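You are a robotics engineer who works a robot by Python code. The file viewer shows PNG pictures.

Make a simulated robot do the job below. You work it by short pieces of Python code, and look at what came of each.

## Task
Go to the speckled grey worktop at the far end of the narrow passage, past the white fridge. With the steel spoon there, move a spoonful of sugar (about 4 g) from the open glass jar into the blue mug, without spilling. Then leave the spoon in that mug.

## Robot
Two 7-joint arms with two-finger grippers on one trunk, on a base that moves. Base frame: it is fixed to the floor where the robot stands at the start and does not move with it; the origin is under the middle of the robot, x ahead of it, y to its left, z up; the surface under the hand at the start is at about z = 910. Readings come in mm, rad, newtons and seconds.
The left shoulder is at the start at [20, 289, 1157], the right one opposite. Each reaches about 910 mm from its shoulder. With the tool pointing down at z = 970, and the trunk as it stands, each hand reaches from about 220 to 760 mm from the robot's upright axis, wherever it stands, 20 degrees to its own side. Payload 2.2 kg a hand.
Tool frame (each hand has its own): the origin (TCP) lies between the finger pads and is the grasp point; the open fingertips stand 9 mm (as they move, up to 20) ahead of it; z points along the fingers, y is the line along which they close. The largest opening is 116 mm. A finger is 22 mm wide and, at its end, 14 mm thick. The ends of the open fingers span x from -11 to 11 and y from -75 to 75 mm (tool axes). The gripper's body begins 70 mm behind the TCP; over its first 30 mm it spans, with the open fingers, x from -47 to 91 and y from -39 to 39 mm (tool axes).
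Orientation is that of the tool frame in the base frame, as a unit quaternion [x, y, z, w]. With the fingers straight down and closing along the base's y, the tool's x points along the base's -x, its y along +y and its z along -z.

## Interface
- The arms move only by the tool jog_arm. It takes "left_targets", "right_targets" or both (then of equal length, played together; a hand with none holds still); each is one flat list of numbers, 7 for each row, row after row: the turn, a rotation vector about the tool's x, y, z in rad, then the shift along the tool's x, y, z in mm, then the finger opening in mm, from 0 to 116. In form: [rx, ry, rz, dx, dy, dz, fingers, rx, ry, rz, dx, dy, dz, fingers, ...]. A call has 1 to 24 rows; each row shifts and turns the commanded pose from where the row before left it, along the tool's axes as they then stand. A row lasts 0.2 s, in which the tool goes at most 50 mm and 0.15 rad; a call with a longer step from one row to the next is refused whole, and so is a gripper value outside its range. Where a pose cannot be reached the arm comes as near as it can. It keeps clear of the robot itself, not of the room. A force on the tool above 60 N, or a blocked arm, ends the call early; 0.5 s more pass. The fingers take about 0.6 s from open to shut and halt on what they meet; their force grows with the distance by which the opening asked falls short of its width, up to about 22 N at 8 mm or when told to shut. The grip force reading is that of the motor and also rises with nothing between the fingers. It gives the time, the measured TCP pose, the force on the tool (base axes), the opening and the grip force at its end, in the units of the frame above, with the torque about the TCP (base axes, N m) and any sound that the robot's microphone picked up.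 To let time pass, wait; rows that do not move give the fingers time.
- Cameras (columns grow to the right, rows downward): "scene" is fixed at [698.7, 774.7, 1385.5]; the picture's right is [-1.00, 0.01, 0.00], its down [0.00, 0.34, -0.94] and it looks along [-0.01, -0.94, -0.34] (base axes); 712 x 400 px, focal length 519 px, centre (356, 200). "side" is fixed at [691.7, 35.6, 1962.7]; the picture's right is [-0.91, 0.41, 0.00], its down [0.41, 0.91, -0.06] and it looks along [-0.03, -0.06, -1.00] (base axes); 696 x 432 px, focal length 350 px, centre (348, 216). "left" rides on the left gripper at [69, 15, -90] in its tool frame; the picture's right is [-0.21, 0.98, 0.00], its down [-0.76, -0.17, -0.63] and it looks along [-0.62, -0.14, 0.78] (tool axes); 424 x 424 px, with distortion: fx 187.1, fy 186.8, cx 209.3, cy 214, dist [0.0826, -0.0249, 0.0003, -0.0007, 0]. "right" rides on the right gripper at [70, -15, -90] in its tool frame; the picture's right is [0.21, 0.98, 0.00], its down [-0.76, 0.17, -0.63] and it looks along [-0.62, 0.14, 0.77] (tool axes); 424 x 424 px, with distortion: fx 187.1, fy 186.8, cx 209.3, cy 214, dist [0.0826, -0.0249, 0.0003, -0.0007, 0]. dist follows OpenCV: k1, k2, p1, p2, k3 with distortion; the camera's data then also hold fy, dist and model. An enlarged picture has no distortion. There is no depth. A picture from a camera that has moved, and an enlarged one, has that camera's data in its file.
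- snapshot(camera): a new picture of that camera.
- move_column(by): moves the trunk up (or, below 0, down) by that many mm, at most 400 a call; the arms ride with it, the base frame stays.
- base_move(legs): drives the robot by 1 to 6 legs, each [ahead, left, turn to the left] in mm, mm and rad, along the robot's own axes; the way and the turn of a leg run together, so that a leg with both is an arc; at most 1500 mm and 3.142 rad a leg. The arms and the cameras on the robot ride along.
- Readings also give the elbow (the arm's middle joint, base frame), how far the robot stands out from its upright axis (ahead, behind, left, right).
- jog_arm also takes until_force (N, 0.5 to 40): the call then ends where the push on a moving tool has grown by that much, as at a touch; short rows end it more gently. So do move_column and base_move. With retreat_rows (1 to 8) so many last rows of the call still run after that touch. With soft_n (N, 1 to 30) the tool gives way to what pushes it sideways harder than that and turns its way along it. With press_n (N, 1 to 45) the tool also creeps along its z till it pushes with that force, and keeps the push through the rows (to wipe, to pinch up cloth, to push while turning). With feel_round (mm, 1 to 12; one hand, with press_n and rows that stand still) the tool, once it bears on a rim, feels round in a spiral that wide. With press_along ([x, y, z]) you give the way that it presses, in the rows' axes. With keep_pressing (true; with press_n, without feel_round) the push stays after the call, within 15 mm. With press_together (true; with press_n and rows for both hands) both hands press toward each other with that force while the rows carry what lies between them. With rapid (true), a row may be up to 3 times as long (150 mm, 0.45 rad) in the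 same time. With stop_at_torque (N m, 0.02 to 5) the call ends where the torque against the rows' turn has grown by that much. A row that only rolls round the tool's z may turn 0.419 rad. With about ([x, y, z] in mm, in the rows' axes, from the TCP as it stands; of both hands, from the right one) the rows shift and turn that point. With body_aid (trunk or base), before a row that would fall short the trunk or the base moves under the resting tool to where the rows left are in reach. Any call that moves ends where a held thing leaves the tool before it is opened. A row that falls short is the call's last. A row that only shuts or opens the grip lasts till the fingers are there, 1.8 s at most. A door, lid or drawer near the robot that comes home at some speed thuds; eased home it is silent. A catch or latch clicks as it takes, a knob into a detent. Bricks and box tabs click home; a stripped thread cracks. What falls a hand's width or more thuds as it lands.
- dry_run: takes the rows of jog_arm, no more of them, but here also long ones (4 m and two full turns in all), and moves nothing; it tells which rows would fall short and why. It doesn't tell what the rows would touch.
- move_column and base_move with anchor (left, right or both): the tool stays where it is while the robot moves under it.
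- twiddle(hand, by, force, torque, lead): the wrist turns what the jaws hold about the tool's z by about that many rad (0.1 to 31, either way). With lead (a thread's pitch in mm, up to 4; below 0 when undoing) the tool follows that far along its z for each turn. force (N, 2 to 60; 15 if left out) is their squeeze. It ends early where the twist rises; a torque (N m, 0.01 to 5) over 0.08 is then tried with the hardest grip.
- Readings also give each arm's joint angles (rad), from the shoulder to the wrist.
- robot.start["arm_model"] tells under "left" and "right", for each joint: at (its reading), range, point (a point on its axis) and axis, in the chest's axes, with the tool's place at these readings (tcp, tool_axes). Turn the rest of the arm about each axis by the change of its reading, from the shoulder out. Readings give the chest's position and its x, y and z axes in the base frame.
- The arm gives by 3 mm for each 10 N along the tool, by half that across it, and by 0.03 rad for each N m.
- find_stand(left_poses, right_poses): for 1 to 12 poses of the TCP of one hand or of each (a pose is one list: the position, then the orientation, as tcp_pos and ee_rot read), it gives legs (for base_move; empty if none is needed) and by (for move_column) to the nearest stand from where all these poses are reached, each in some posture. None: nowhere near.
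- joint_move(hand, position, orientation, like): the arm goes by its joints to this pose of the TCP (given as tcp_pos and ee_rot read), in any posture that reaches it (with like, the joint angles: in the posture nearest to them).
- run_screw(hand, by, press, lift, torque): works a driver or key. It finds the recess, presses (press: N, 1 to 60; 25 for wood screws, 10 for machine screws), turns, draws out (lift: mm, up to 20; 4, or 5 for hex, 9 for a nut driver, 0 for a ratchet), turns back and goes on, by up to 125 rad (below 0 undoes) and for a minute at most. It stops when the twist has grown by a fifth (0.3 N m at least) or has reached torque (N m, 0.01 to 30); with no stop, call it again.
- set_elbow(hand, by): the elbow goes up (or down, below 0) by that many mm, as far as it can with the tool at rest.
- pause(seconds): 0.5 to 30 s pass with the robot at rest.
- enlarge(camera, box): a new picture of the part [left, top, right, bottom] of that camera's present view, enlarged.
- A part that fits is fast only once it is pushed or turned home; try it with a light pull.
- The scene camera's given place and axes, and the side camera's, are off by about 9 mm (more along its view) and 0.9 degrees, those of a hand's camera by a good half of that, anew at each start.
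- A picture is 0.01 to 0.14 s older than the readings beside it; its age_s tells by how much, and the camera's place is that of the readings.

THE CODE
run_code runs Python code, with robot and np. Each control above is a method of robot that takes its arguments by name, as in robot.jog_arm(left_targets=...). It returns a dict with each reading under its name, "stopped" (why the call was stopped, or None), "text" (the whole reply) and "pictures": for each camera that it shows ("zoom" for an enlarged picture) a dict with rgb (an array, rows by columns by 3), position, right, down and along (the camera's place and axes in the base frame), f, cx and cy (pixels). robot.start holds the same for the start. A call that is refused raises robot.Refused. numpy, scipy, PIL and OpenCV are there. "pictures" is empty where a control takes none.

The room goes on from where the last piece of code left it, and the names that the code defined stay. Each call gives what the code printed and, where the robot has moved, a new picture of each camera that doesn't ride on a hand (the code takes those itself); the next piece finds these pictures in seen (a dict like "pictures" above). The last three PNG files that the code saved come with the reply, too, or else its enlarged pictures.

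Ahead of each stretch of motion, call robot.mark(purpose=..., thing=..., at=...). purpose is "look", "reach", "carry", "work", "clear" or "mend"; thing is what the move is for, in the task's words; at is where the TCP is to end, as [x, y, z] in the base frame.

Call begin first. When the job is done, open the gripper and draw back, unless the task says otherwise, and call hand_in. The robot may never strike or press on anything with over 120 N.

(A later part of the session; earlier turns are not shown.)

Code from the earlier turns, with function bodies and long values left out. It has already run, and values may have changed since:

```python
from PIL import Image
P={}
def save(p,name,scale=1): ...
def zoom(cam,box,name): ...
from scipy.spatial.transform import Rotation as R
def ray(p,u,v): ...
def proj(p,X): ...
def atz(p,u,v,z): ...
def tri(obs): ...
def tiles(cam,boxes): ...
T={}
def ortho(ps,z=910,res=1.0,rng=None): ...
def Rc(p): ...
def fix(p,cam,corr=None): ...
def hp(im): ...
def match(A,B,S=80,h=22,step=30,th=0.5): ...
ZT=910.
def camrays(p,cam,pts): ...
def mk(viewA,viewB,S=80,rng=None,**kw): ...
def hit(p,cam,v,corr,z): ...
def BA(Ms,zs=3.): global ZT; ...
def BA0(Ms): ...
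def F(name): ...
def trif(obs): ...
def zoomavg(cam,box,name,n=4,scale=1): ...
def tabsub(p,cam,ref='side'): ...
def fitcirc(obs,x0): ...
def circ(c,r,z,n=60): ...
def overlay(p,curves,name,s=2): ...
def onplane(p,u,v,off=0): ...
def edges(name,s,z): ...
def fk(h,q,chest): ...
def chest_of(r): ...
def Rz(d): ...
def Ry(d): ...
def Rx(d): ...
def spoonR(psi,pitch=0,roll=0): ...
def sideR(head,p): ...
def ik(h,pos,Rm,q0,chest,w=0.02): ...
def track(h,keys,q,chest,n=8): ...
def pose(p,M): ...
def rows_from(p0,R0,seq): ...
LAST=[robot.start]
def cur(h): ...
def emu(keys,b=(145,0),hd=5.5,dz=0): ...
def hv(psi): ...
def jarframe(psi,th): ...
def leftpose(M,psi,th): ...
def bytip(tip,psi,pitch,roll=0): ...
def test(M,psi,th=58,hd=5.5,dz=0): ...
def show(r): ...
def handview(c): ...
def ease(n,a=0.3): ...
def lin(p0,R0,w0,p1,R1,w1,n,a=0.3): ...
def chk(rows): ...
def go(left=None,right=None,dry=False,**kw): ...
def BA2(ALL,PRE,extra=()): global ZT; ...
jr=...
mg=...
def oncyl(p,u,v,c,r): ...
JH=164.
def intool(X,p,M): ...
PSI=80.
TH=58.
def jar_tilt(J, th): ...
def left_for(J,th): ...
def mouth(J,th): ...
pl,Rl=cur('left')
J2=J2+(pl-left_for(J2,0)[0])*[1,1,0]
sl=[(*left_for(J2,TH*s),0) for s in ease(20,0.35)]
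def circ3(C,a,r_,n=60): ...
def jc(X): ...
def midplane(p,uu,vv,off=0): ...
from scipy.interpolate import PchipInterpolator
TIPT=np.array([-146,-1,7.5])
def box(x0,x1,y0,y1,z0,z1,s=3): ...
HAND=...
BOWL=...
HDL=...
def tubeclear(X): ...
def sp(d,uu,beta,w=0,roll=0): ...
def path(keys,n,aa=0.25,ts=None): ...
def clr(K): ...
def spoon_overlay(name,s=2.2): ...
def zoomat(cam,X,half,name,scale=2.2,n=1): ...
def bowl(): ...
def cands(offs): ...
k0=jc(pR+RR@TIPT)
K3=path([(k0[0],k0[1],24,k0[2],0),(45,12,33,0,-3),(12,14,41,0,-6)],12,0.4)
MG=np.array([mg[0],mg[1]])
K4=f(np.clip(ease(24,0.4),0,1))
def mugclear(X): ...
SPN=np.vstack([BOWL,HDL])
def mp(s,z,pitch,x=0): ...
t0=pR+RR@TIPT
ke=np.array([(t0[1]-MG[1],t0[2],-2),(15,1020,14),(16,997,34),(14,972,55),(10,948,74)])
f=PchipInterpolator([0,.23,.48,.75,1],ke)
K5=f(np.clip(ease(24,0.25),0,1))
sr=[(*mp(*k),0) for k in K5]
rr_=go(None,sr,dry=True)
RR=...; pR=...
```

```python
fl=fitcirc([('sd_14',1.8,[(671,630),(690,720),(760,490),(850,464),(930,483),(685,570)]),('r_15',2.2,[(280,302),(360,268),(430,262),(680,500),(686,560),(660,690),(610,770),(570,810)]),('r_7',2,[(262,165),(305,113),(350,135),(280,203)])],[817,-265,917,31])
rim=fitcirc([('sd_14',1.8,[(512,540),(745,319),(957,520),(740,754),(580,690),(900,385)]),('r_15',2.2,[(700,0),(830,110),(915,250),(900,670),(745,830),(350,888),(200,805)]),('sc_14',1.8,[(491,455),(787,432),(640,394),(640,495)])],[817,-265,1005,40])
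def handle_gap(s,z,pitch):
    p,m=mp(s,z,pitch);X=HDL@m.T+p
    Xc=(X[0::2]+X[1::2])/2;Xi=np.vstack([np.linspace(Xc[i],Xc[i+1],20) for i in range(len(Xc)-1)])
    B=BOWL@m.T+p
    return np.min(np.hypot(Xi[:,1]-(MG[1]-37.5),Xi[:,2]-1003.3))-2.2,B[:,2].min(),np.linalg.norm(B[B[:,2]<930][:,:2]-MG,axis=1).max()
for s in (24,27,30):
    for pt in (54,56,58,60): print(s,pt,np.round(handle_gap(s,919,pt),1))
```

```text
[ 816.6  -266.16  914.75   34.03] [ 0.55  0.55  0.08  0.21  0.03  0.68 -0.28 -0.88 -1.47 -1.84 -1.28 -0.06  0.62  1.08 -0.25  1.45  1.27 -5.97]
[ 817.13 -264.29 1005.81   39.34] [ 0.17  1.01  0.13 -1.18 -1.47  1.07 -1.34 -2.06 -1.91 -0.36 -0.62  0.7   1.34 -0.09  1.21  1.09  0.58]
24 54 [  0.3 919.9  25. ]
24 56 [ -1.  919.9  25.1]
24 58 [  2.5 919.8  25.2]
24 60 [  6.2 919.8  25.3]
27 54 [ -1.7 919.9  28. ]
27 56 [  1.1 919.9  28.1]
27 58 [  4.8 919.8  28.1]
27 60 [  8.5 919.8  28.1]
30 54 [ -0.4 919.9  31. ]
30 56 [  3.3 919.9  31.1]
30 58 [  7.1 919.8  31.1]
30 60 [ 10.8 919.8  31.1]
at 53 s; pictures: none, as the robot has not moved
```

```python
t0=pR+RR@TIPT
ke=np.array([(t0[1]-MG[1],t0[2],74,t0[0]-MG[0]),(19,934,65,0.3),(27.5,917.5,56.3,0)])
f=PchipInterpolator([0,.5,1],ke);K6=f(np.clip(ease(16,0.4),0,1))
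sr=[(*mp(*k),0) for k in K6];print([round(handle_gap(*k[:3])[0],1) for k in K6])
pl,Rl=cur('left');dl=pl-left_for(J2,TH)[0];print(dl)
sl=[]
for s in ease(16,0.35):
    p,m=left_for(J2,TH*(1-s));sl.append((p+dl*[1,1,1-s],m,0))
rr_=go(sl,sr,dry=True)
if 'every row' in rr_['text']:
    robot.mark(purpose='carry',thing='steel spoon into the blue mug; glass jar upright',at=[float(x) for x in sr[-1][0]])
    r=go(sl,sr);pR,RR=cur('right');print(pR+RR@TIPT)
    zoomat('right',pR+RR@[-90,0,5],75,'r_16');spoon_overlay('r_16');zoomavg('scene',[200,150,400,400],'sc_16',n=1,scale=2)
    p=robot.snapshot(camera='left')['pictures']['left']; P['l_16']=p
    overlay(F('l_16'),[circ(J2+dl,47.5,ZT+JH),circ(J2+dl,45,965)],'a.png',2.2)
```

```text
Traceback (most recent call last):
  File "code43", line 5, in <module>
    sr=[(*mp(*k),0) for k in K6];print([round(handle_gap(*k[:3])[0],1) for k in K6])
                                              ~~~~~~~~~~^^^^^^^^
  File "code42", line 8, in handle_gap
    return np.min(np.hypot(Xi[:,1]-(MG[1]-37.5),Xi[:,2]-1003.3))-2.2,B[:,2].min(),np.linalg.norm(B[B[:,2]<930][:,:2]-MG,axis=1).max()
                                                                                  ~~~~~~~~~~~~~~~~~~~~~~~~~~~~~~~~~~~~~~~~~~~~~~~~~^^
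ValueError: zero-size array to reduction operation maximum which has no identity
at 53 s; pictures: none, as the robot has not moved
```

```python
print([round(mugclear(SPN@m.T+p),1) for p,m,_ in sr])
pl,Rl=cur('left');dl=pl-left_for(J2,TH)[0];print(dl)
sl=[]
for s in ease(16,0.35):
    p,m=left_for(J2,TH*(1-s));sl.append((p+dl*[1,1,1-s],m,0))
rr_=go(sl,sr,dry=True)
if 'every row' in rr_['text']:
    robot.mark(purpose='carry',thing='steel spoon into the blue mug; glass jar upright',at=[float(x) for x in sr[-1][0]])
    r=go(sl,sr);pR,RR=cur('right');print(pR+RR@TIPT)
    zoomat('right',pR+RR@[-90,0,5],75,'r_16');spoon_overlay('r_16');zoomavg('scene',[200,150,400,400],'sc_16',n=1,scale=2)
    p=robot.snapshot(camera='left')['pictures']['left']; P['l_16']=p
    overlay(F('l_16'),[circ(J2+dl,47.5,ZT+JH),circ(J2+dl,45,965)],'a.png',2.2)
```

```text
[np.float64(13.8), np.float64(13.8), np.float64(13.7), np.float64(13.7), np.float64(13.7), np.float64(13.5), np.float64(13.4), np.float64(12.9), np.float64(12.5), np.float64(11.8), np.float64(9.3), np.float64(7.5), np.float64(6.9), np.float64(6.6), np.float64(5.6), np.float64(5.2)]
[-1.11  2.34 -1.33]
left (16, np.float64(0.089), np.float64(9.8))
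right (16, np.float64(0.029), np.float64(5.2))
every row is in reach
left (16, np.float64(0.089), np.float64(9.8))
right (16, np.float64(0.029), np.float64(5.2))
t 56.7 stopped None
left [807.2, 164.0, 1009.4] [0.066, 0.774, -0.055, 0.628] F [-0.3, -0.3, -6.8] M [0.03, 0.0, 0.01] w 100.8 gf 21.4 
   q [1.901, 0.368, 0.85, 1.801, 0.016, 0.976, -0.937] elbow [459.0, 437.8, 1250.5]
right [816.5, -312.3, 1043.3] [-0.621, 0.624, -0.335, -0.334] F [-0.3, -0.4, 0.3] M [0.08, 0.0, 0.03] w 10.2 gf 22.2 
   q [2.073, 0.058, 0.353, 1.096, -1.253, -1.588, -0.895] elbow [525.4, -260.0, 1304.6]
base [147.3, 5.6, 0.098] chest [152.9, 7.6, 1155.9]
left joints allow a turn about the tool's z of : [2.094, -5.585]
right joints allow a turn about the tool's z of : [4.189, -2.094]
[ 818.14 -237.98  917.41]
at 60 s; pictures: scene, side, r_16.png, sc_16.png, a.png
```

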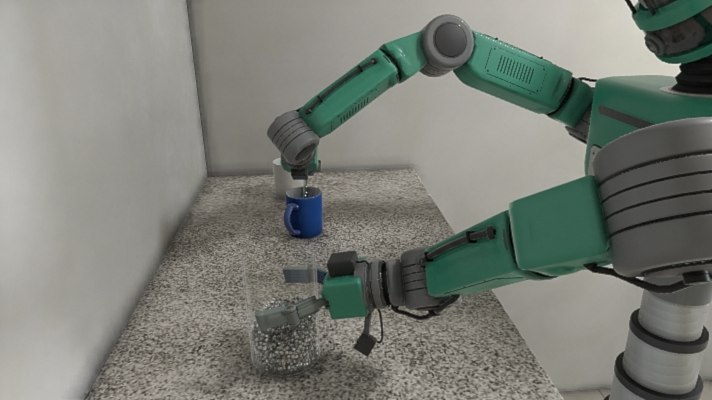

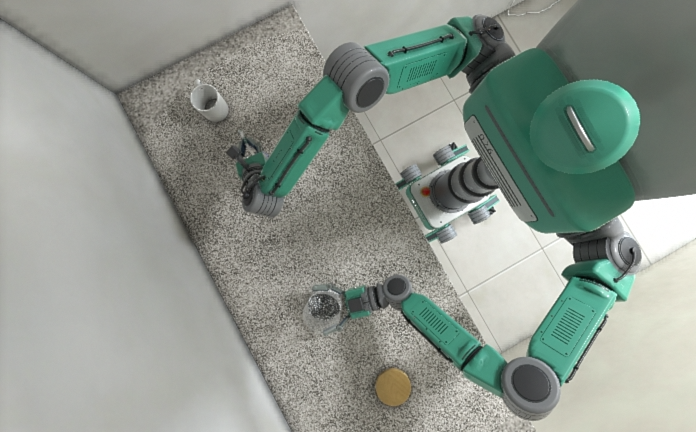

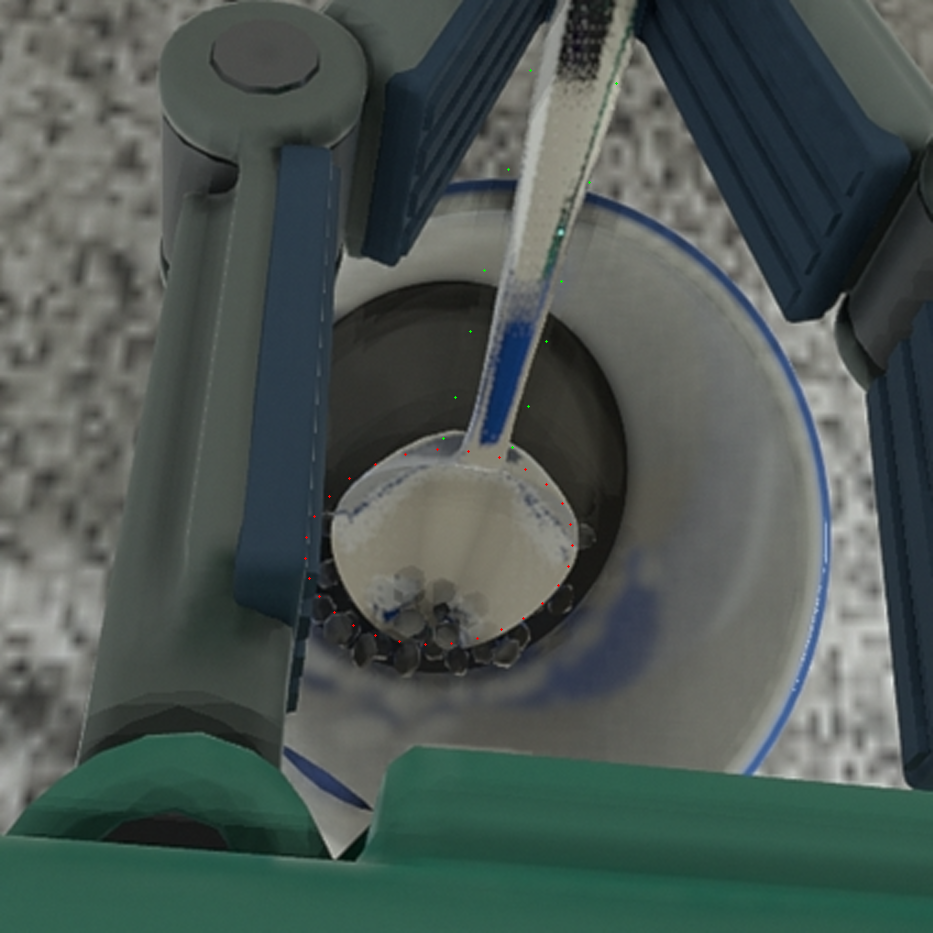

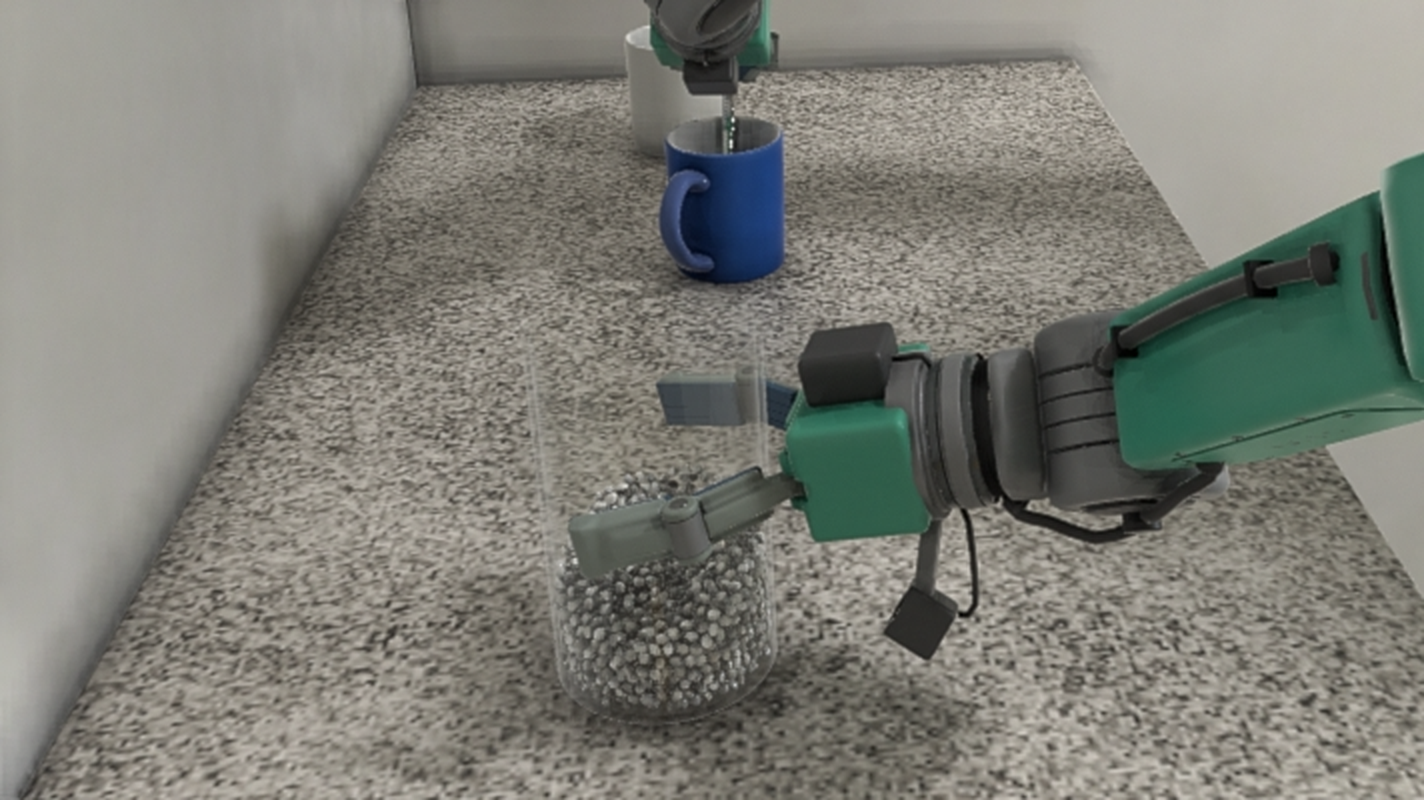

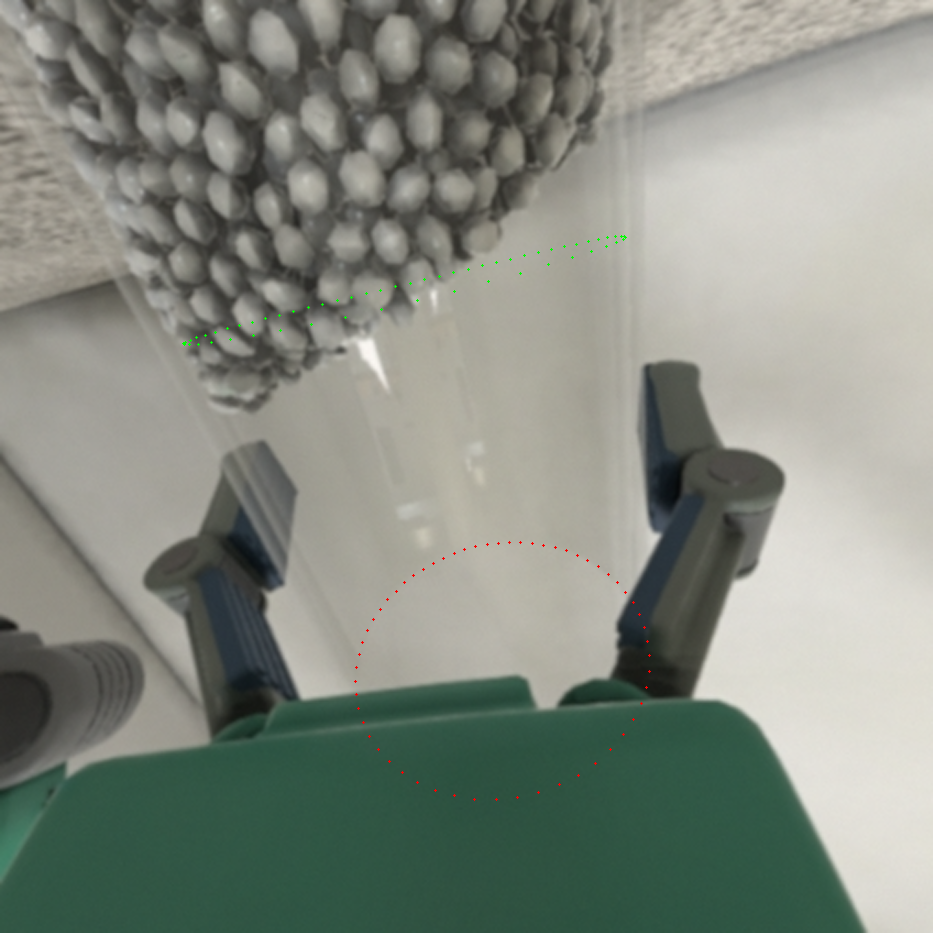

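```python
pl,Rl=cur('left');pR,RR=cur('right')
tgt=np.array([866.8,253.4,pl[2]-1.6])
ss=ease(16,0.4);sl=[(pl+(tgt-pl)*s+[0,0,3.5*np.sin(np.pi*s)**0.7 if s<0.999 else 0],Rl,0) for s in ss]
zb=-RR[:,2]
ke=np.array([[*pR,56.3],[*(pR+zb*55),56.3],[*(pR+zb*85+[-60,-15,70]),40]])
f=PchipInterpolator([0,.38,1],ke);K7=f(np.clip(ease(12,0.4),0,1))
sr=[(pR,RR,16),(pR,RR,26),(pR,RR,38),(pR,RR,46)]+[(k[:3],spoonR(90,k[3]),min(70,50+4*i)) for i,k in enumerate(K7)]
rr_=go(sl,sr,dry=True)
if 'every row' in rr_['text']:
    robot.mark(purpose='clear',thing='steel spoon left in the blue mug (right hand); glass jar back in its place (left hand)',at=[float(x) for x in sr[-1][0]])
    r=go(sl,sr)
    zoomat('scene',[*MG,1000],60,'sc_17',1.8);zoomat('side',[*MG,980],30,'sd_17',1.8,n=2)
    zoomavg('side',[270,300,400,400],'sd_18',n=1);overlay(F('sd_18'),[circ(jr,47.5,jr[2]),circ(jr,50,ZT+5)],'sd_18.png',1.6)
```

```text
left (16, np.float64(0.0), np.float64(10.1))
right (16, np.float64(0.068), np.float64(22.3))
every row is in reach
left (16, np.float64(0.0), np.float64(10.1))
right (16, np.float64(0.068), np.float64(22.3))
t 67.9 stopped None
left [868.0, 253.1, 1009.3] [0.067, 0.773, -0.056, 0.629] F [-0.2, -0.8, -6.5] M [0.03, -0.03, -0.03] w 100.8 gf 21.4 
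   q [1.878, 0.478, 0.813, 1.597, -0.126, 0.705, -0.873] elbow [447.6, 477.2, 1234.0]
right [755.5, -256.9, 1160.2] [0.666, -0.664, 0.243, 0.24] F [0.2, 0.1, 0.7] M [0.0, -0.04, -0.01] w 68.0 gf 0.1 
   q [2.384, 0.159, 0.541, 1.286, -1.066, -1.665, -0.923] elbow [463.5, -292.4, 1401.0]
base [147.3, 5.6, 0.098] chest [151.7, 8.4, 1155.7]
left joints allow a turn about the tool's z of : [2.793, -5.585]
right joints allow a turn about the tool's z of : [4.014, -2.094]
at 68 s; pictures: scene, side, sc_17.png, sd_17.png, sd_18.png
```

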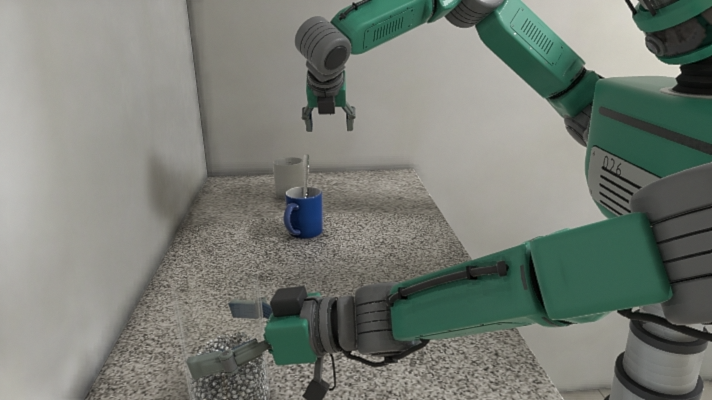

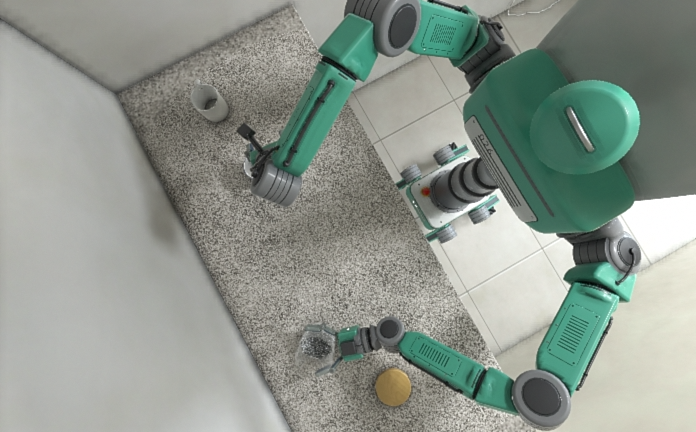

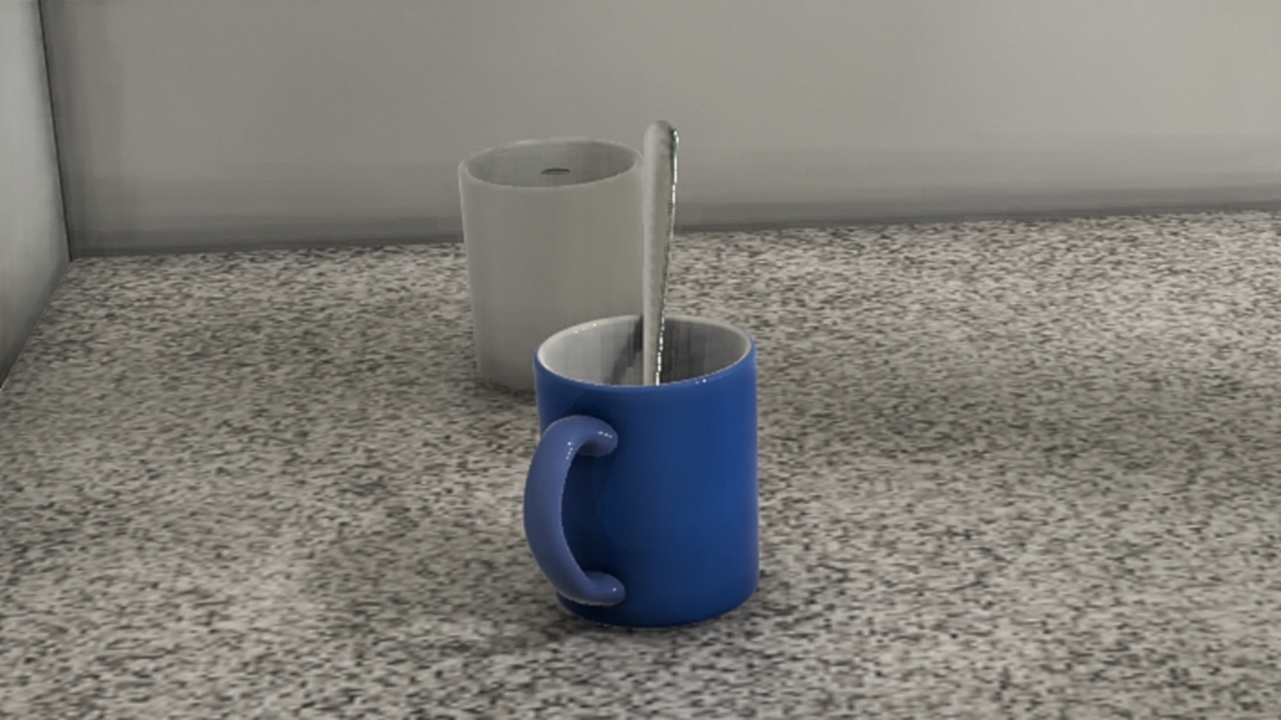

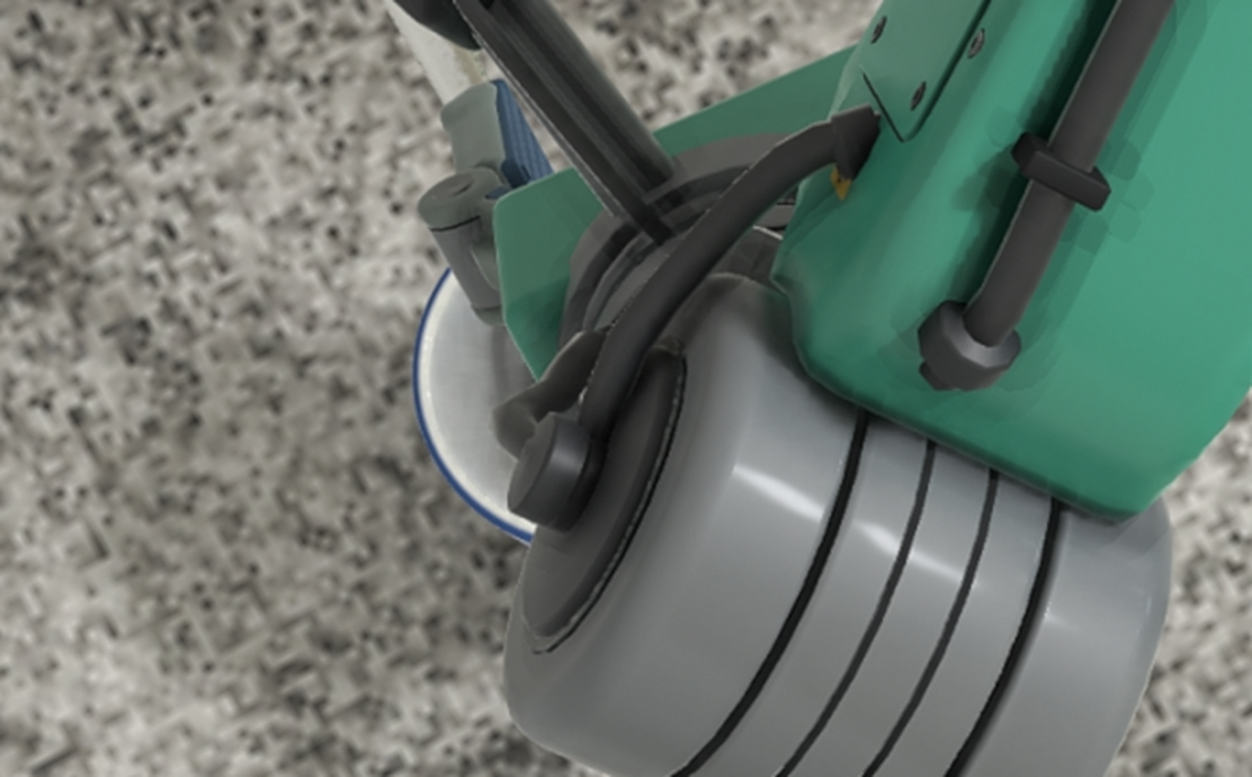

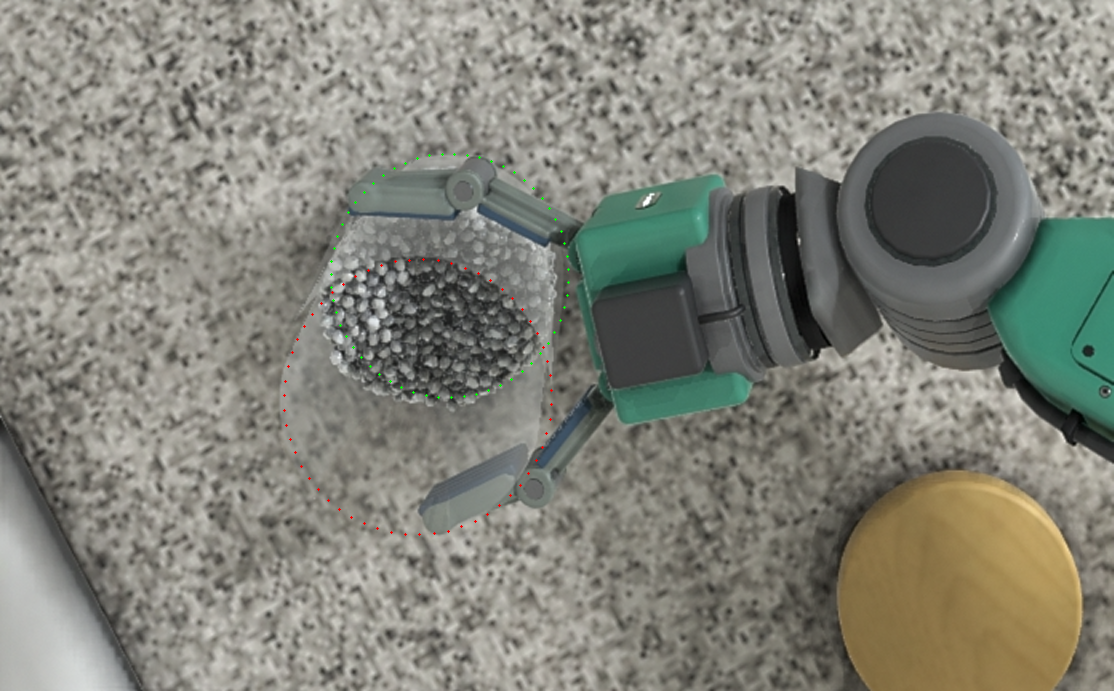

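```python
pl,Rl=cur('left')
robot.mark(purpose='carry',thing='glass jar',at=[float(x) for x in pl-[0,0,3]])
r=go([(pl-[0,0,1.0*(i+1)],Rl,0) for i in range(7)],None,until_force=5)
```

```text
left (7, np.float64(0.0), np.float64(1.0))
t 69.6 stopped stopped in row 4 (left hand): the force on the tool changed by as much as was asked; the commanded pose now lies on the row's line, as far along as the tool got
left [867.8, 253.0, 1009.2] [0.068, 0.773, -0.055, 0.629] F [0.1, -1.4, -2.3] M [0.04, -0.07, 0.0] w 100.8 gf 21.2 
   q [1.876, 0.478, 0.812, 1.595, -0.127, 0.705, -0.871] elbow [443.8, 473.0, 1237.1]
right [755.4, -257.3, 1159.8] [0.665, -0.664, 0.242, 0.241] F [-0.4, -0.2, -0.2] M [-0.02, 0.0, -0.02] w 68.0 gf 0.1 
   q [2.382, 0.157, 0.541, 1.283, -1.066, -1.665, -0.925] elbow [463.5, -292.4, 1401.0]
base [147.2, 5.6, 0.098] chest [152.1, 8.5, 1156.1]
left joints allow a turn about the tool's z of : [2.793, -5.585]
stopped in row 4 (left hand) : the force on the tool changed by as much as was asked; the commanded pose now lies on the row's line, as far along as the tool got
at 70 s; pictures: scene, side
```

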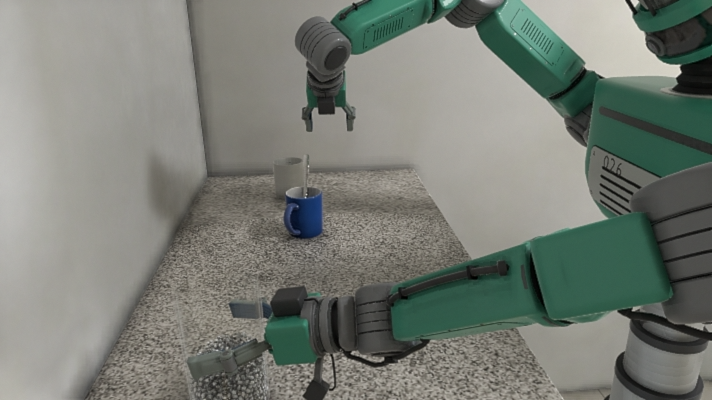

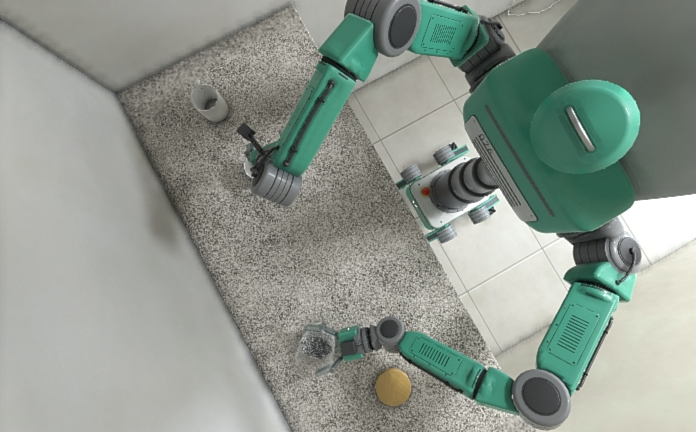

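```python
pl,Rl=cur('left');pR,RR=cur('right');zb=-Rl[:,2]
f=PchipInterpolator([0,.45,1],np.array([pl,pl+zb*85,pl+zb*140+[0,0,85]]));KL=f(np.clip(ease(11,0.4),0,1))
sl=[(pl,Rl,104),(pl,Rl,112),(pl,Rl,116),(pl,Rl,116)]+[(k,Rl,116) for k in KL]
sr=lin(pR,RR,70,[640,-290,1200],spoonR(70,20),116,15,a=0.4)
rr_=go(sl,sr,dry=True)
if 'every row' in rr_['text']:
    robot.mark(purpose='clear',thing='glass jar and blue mug',at=[float(x) for x in sl[-1][0]])
    r=go(sl,sr)
    zoomat('side',[*MG,970],28,'sd_19',1.8,n=4)
    zoomavg('side',[270,300,400,400],'sd_20',n=1);overlay(F('sd_20'),[circ(jr,47.5,jr[2]),circ(jr,50,ZT+5)],'sd_20.png',1.6)
    T2=tiles('side',[(x,y,x+174,y+108) for x in (140,260,360) for y in (30,130,230,324)])
    rg=(600,1000,-400,380)
    A=ortho([fix(p,'side') for p in T['side']],ZT,0.6,rg);B=ortho([fix(p,'side') for p in T2],ZT,0.6,rg)
    D=np.clip(128+2*(hp(B)-hp(A)),0,255).astype(np.uint8)
    Image.fromarray(np.vstack([B,np.dstack([D]*3)])).save('diff.png')
```

```text
left (15, np.float64(0.0), np.float64(27.9))
right (15, np.float64(0.049), np.float64(12.6))
every row is in reach
left (15, np.float64(0.0), np.float64(27.9))
right (15, np.float64(0.049), np.float64(12.6))
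t 74.4 stopped None
left [733.8, 278.4, 1122.9] [0.068, 0.774, -0.056, 0.627] F [-0.8, 0.2, -0.9] M [0.03, 0.0, 0.0] w 114.4 gf 0.1 
   q [2.295, 0.733, 0.716, 2.14, 0.099, 0.824, -1.047] elbow [341.7, 547.4, 1326.4]
right [640.9, -289.8, 1199.2] [-0.566, 0.806, -0.099, -0.142] F [-0.6, 0.3, -0.7] M [0.01, 0.02, 0.0] w 112.8 gf 0.0 
   q [2.693, 0.44, 0.532, 1.625, -0.798, -1.632, -0.592] elbow [373.5, -400.6, 1448.3]
base [147.3, 5.6, 0.098] chest [151.2, 8.1, 1155.1]
left joints allow a turn about the tool's z of : [2.967, -5.411]
right joints allow a turn about the tool's z of : [3.84, -2.618]
at 74 s; pictures: scene, side, sd_19.png, sd_20.png, diff.png
```

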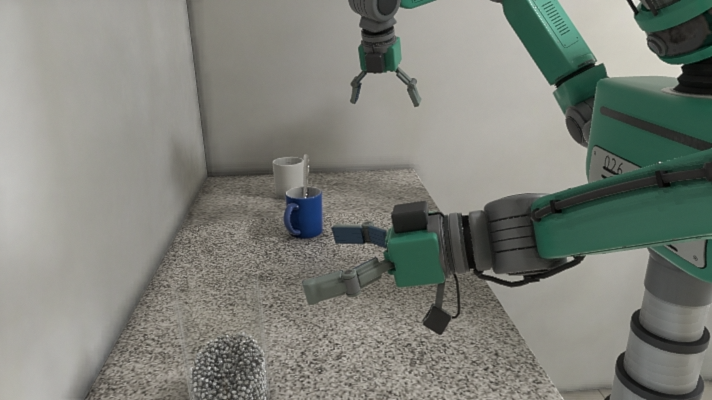

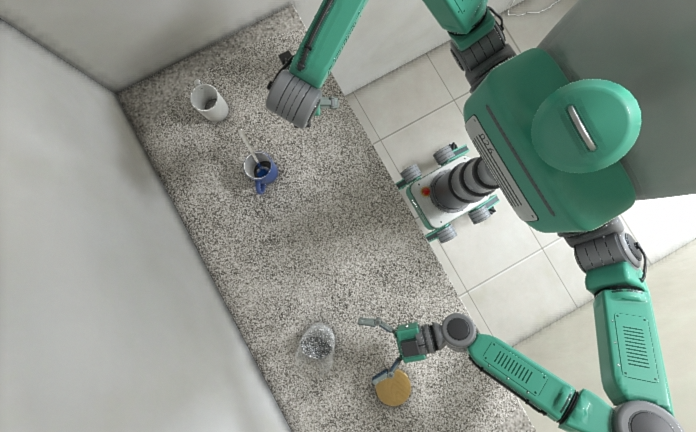

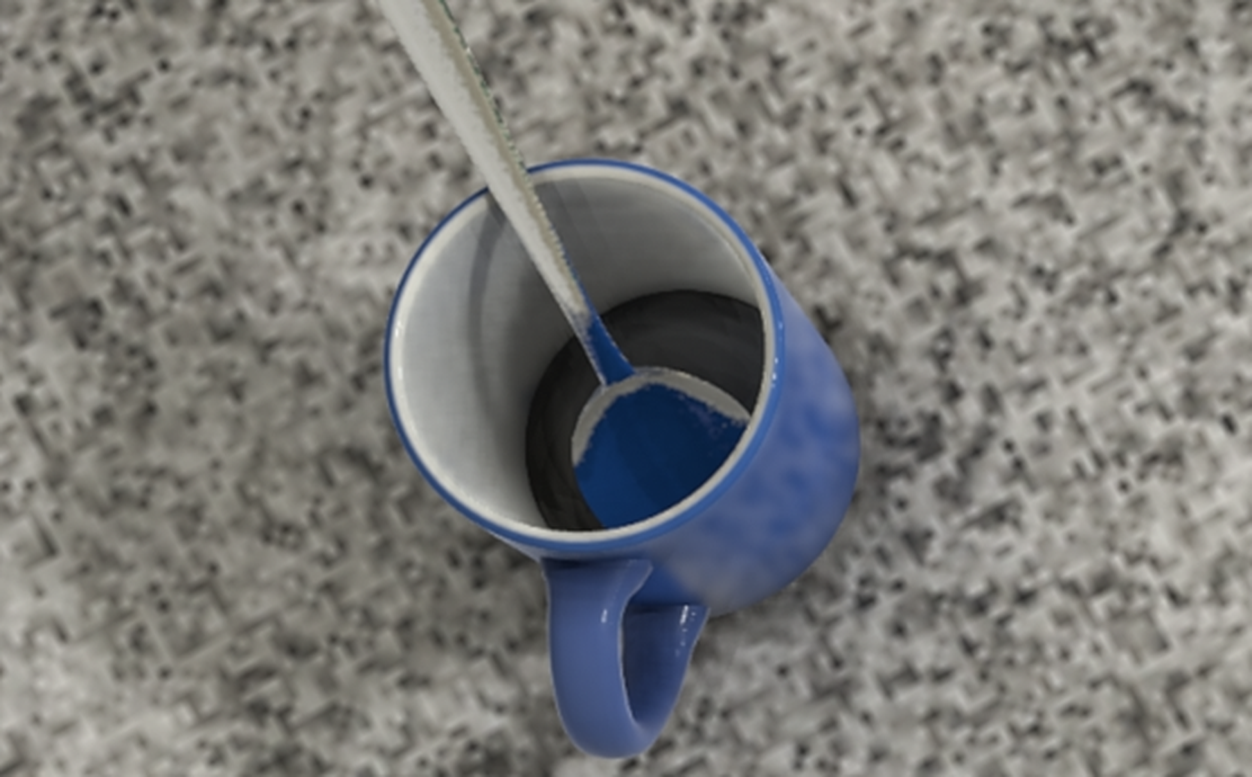

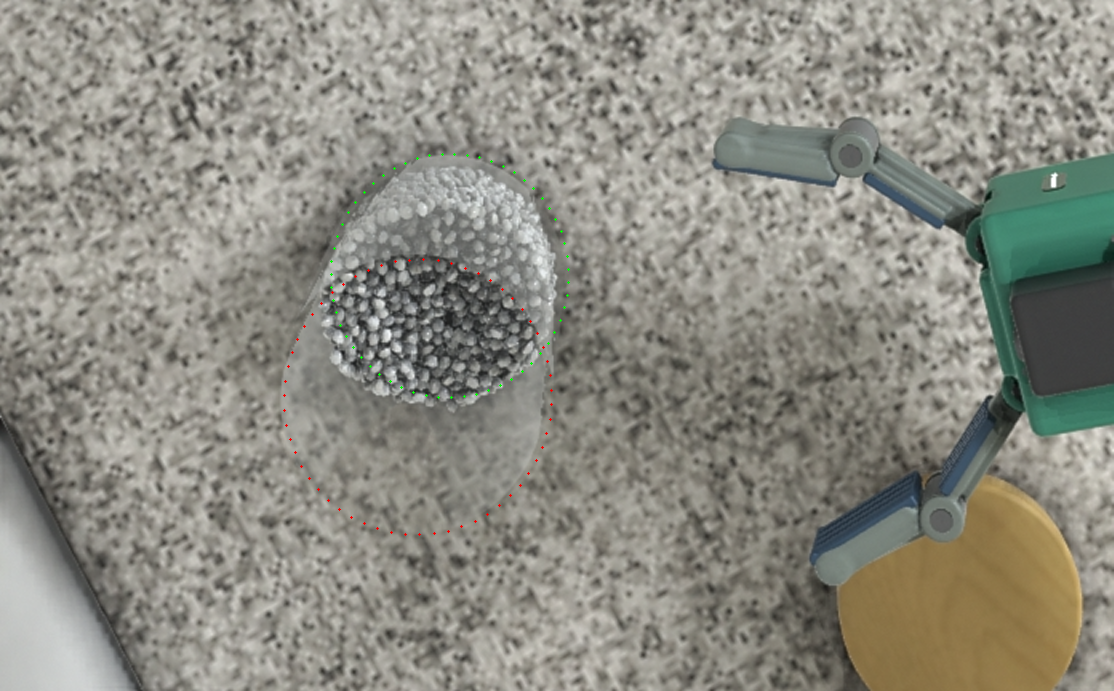

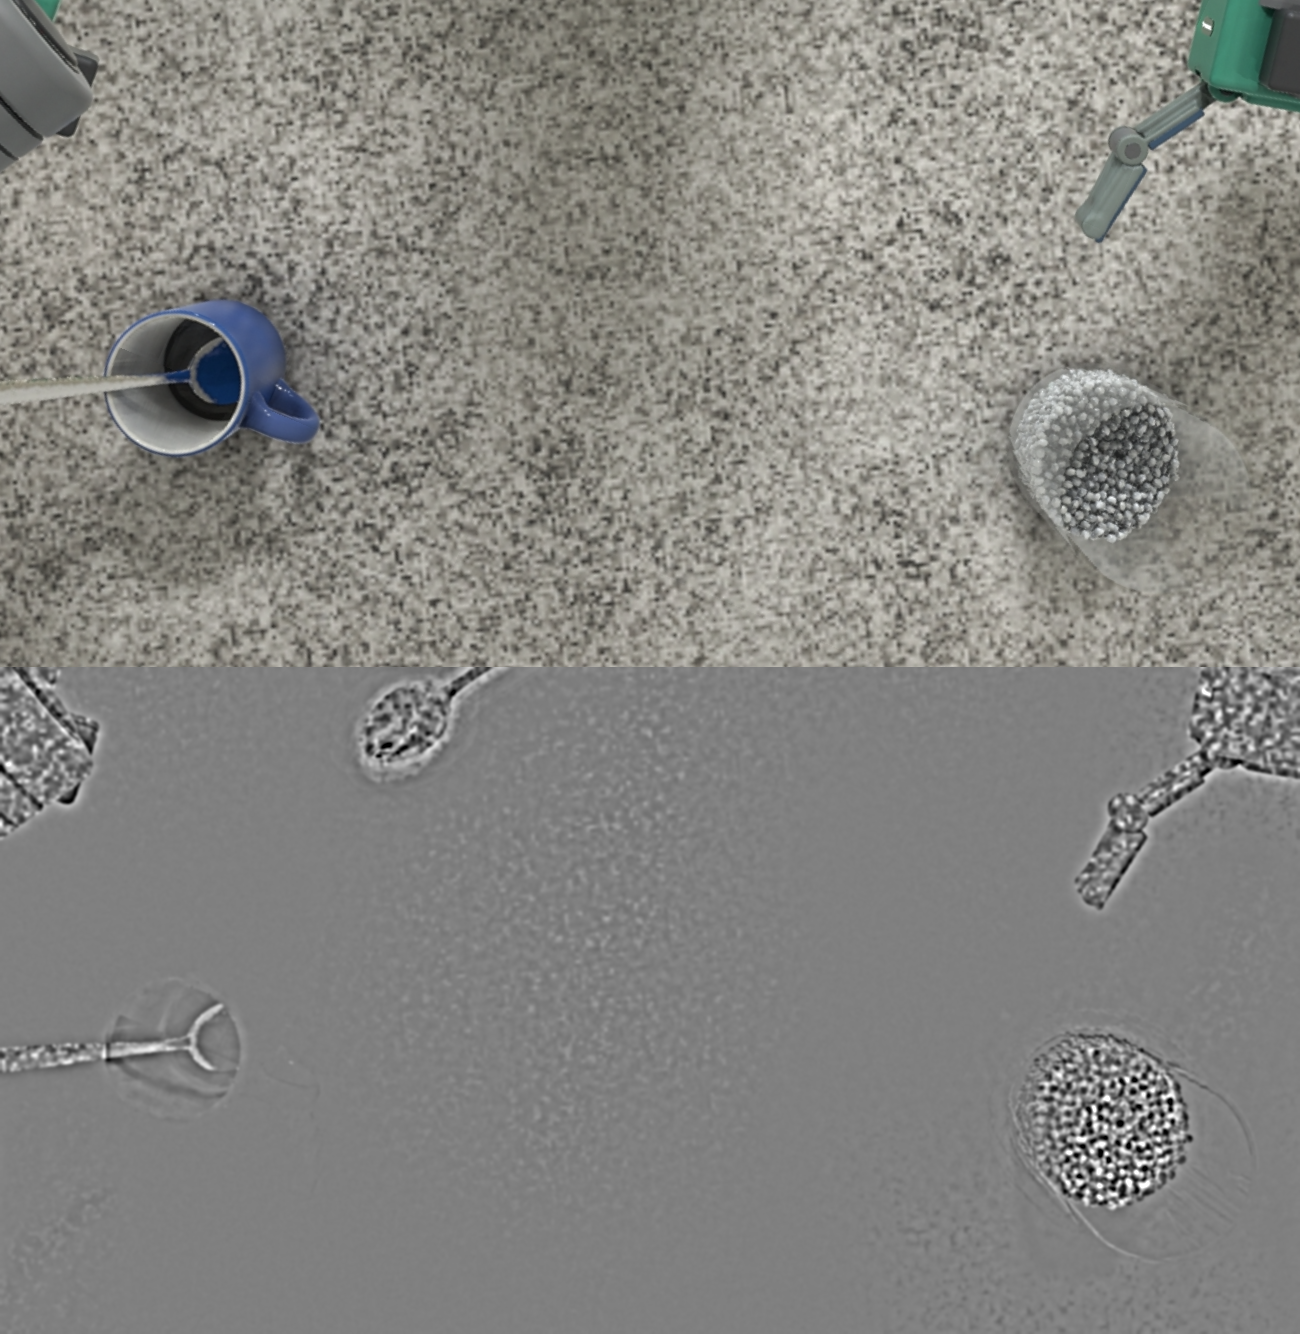

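Request:
hand_in()

```text
Handed in.
```

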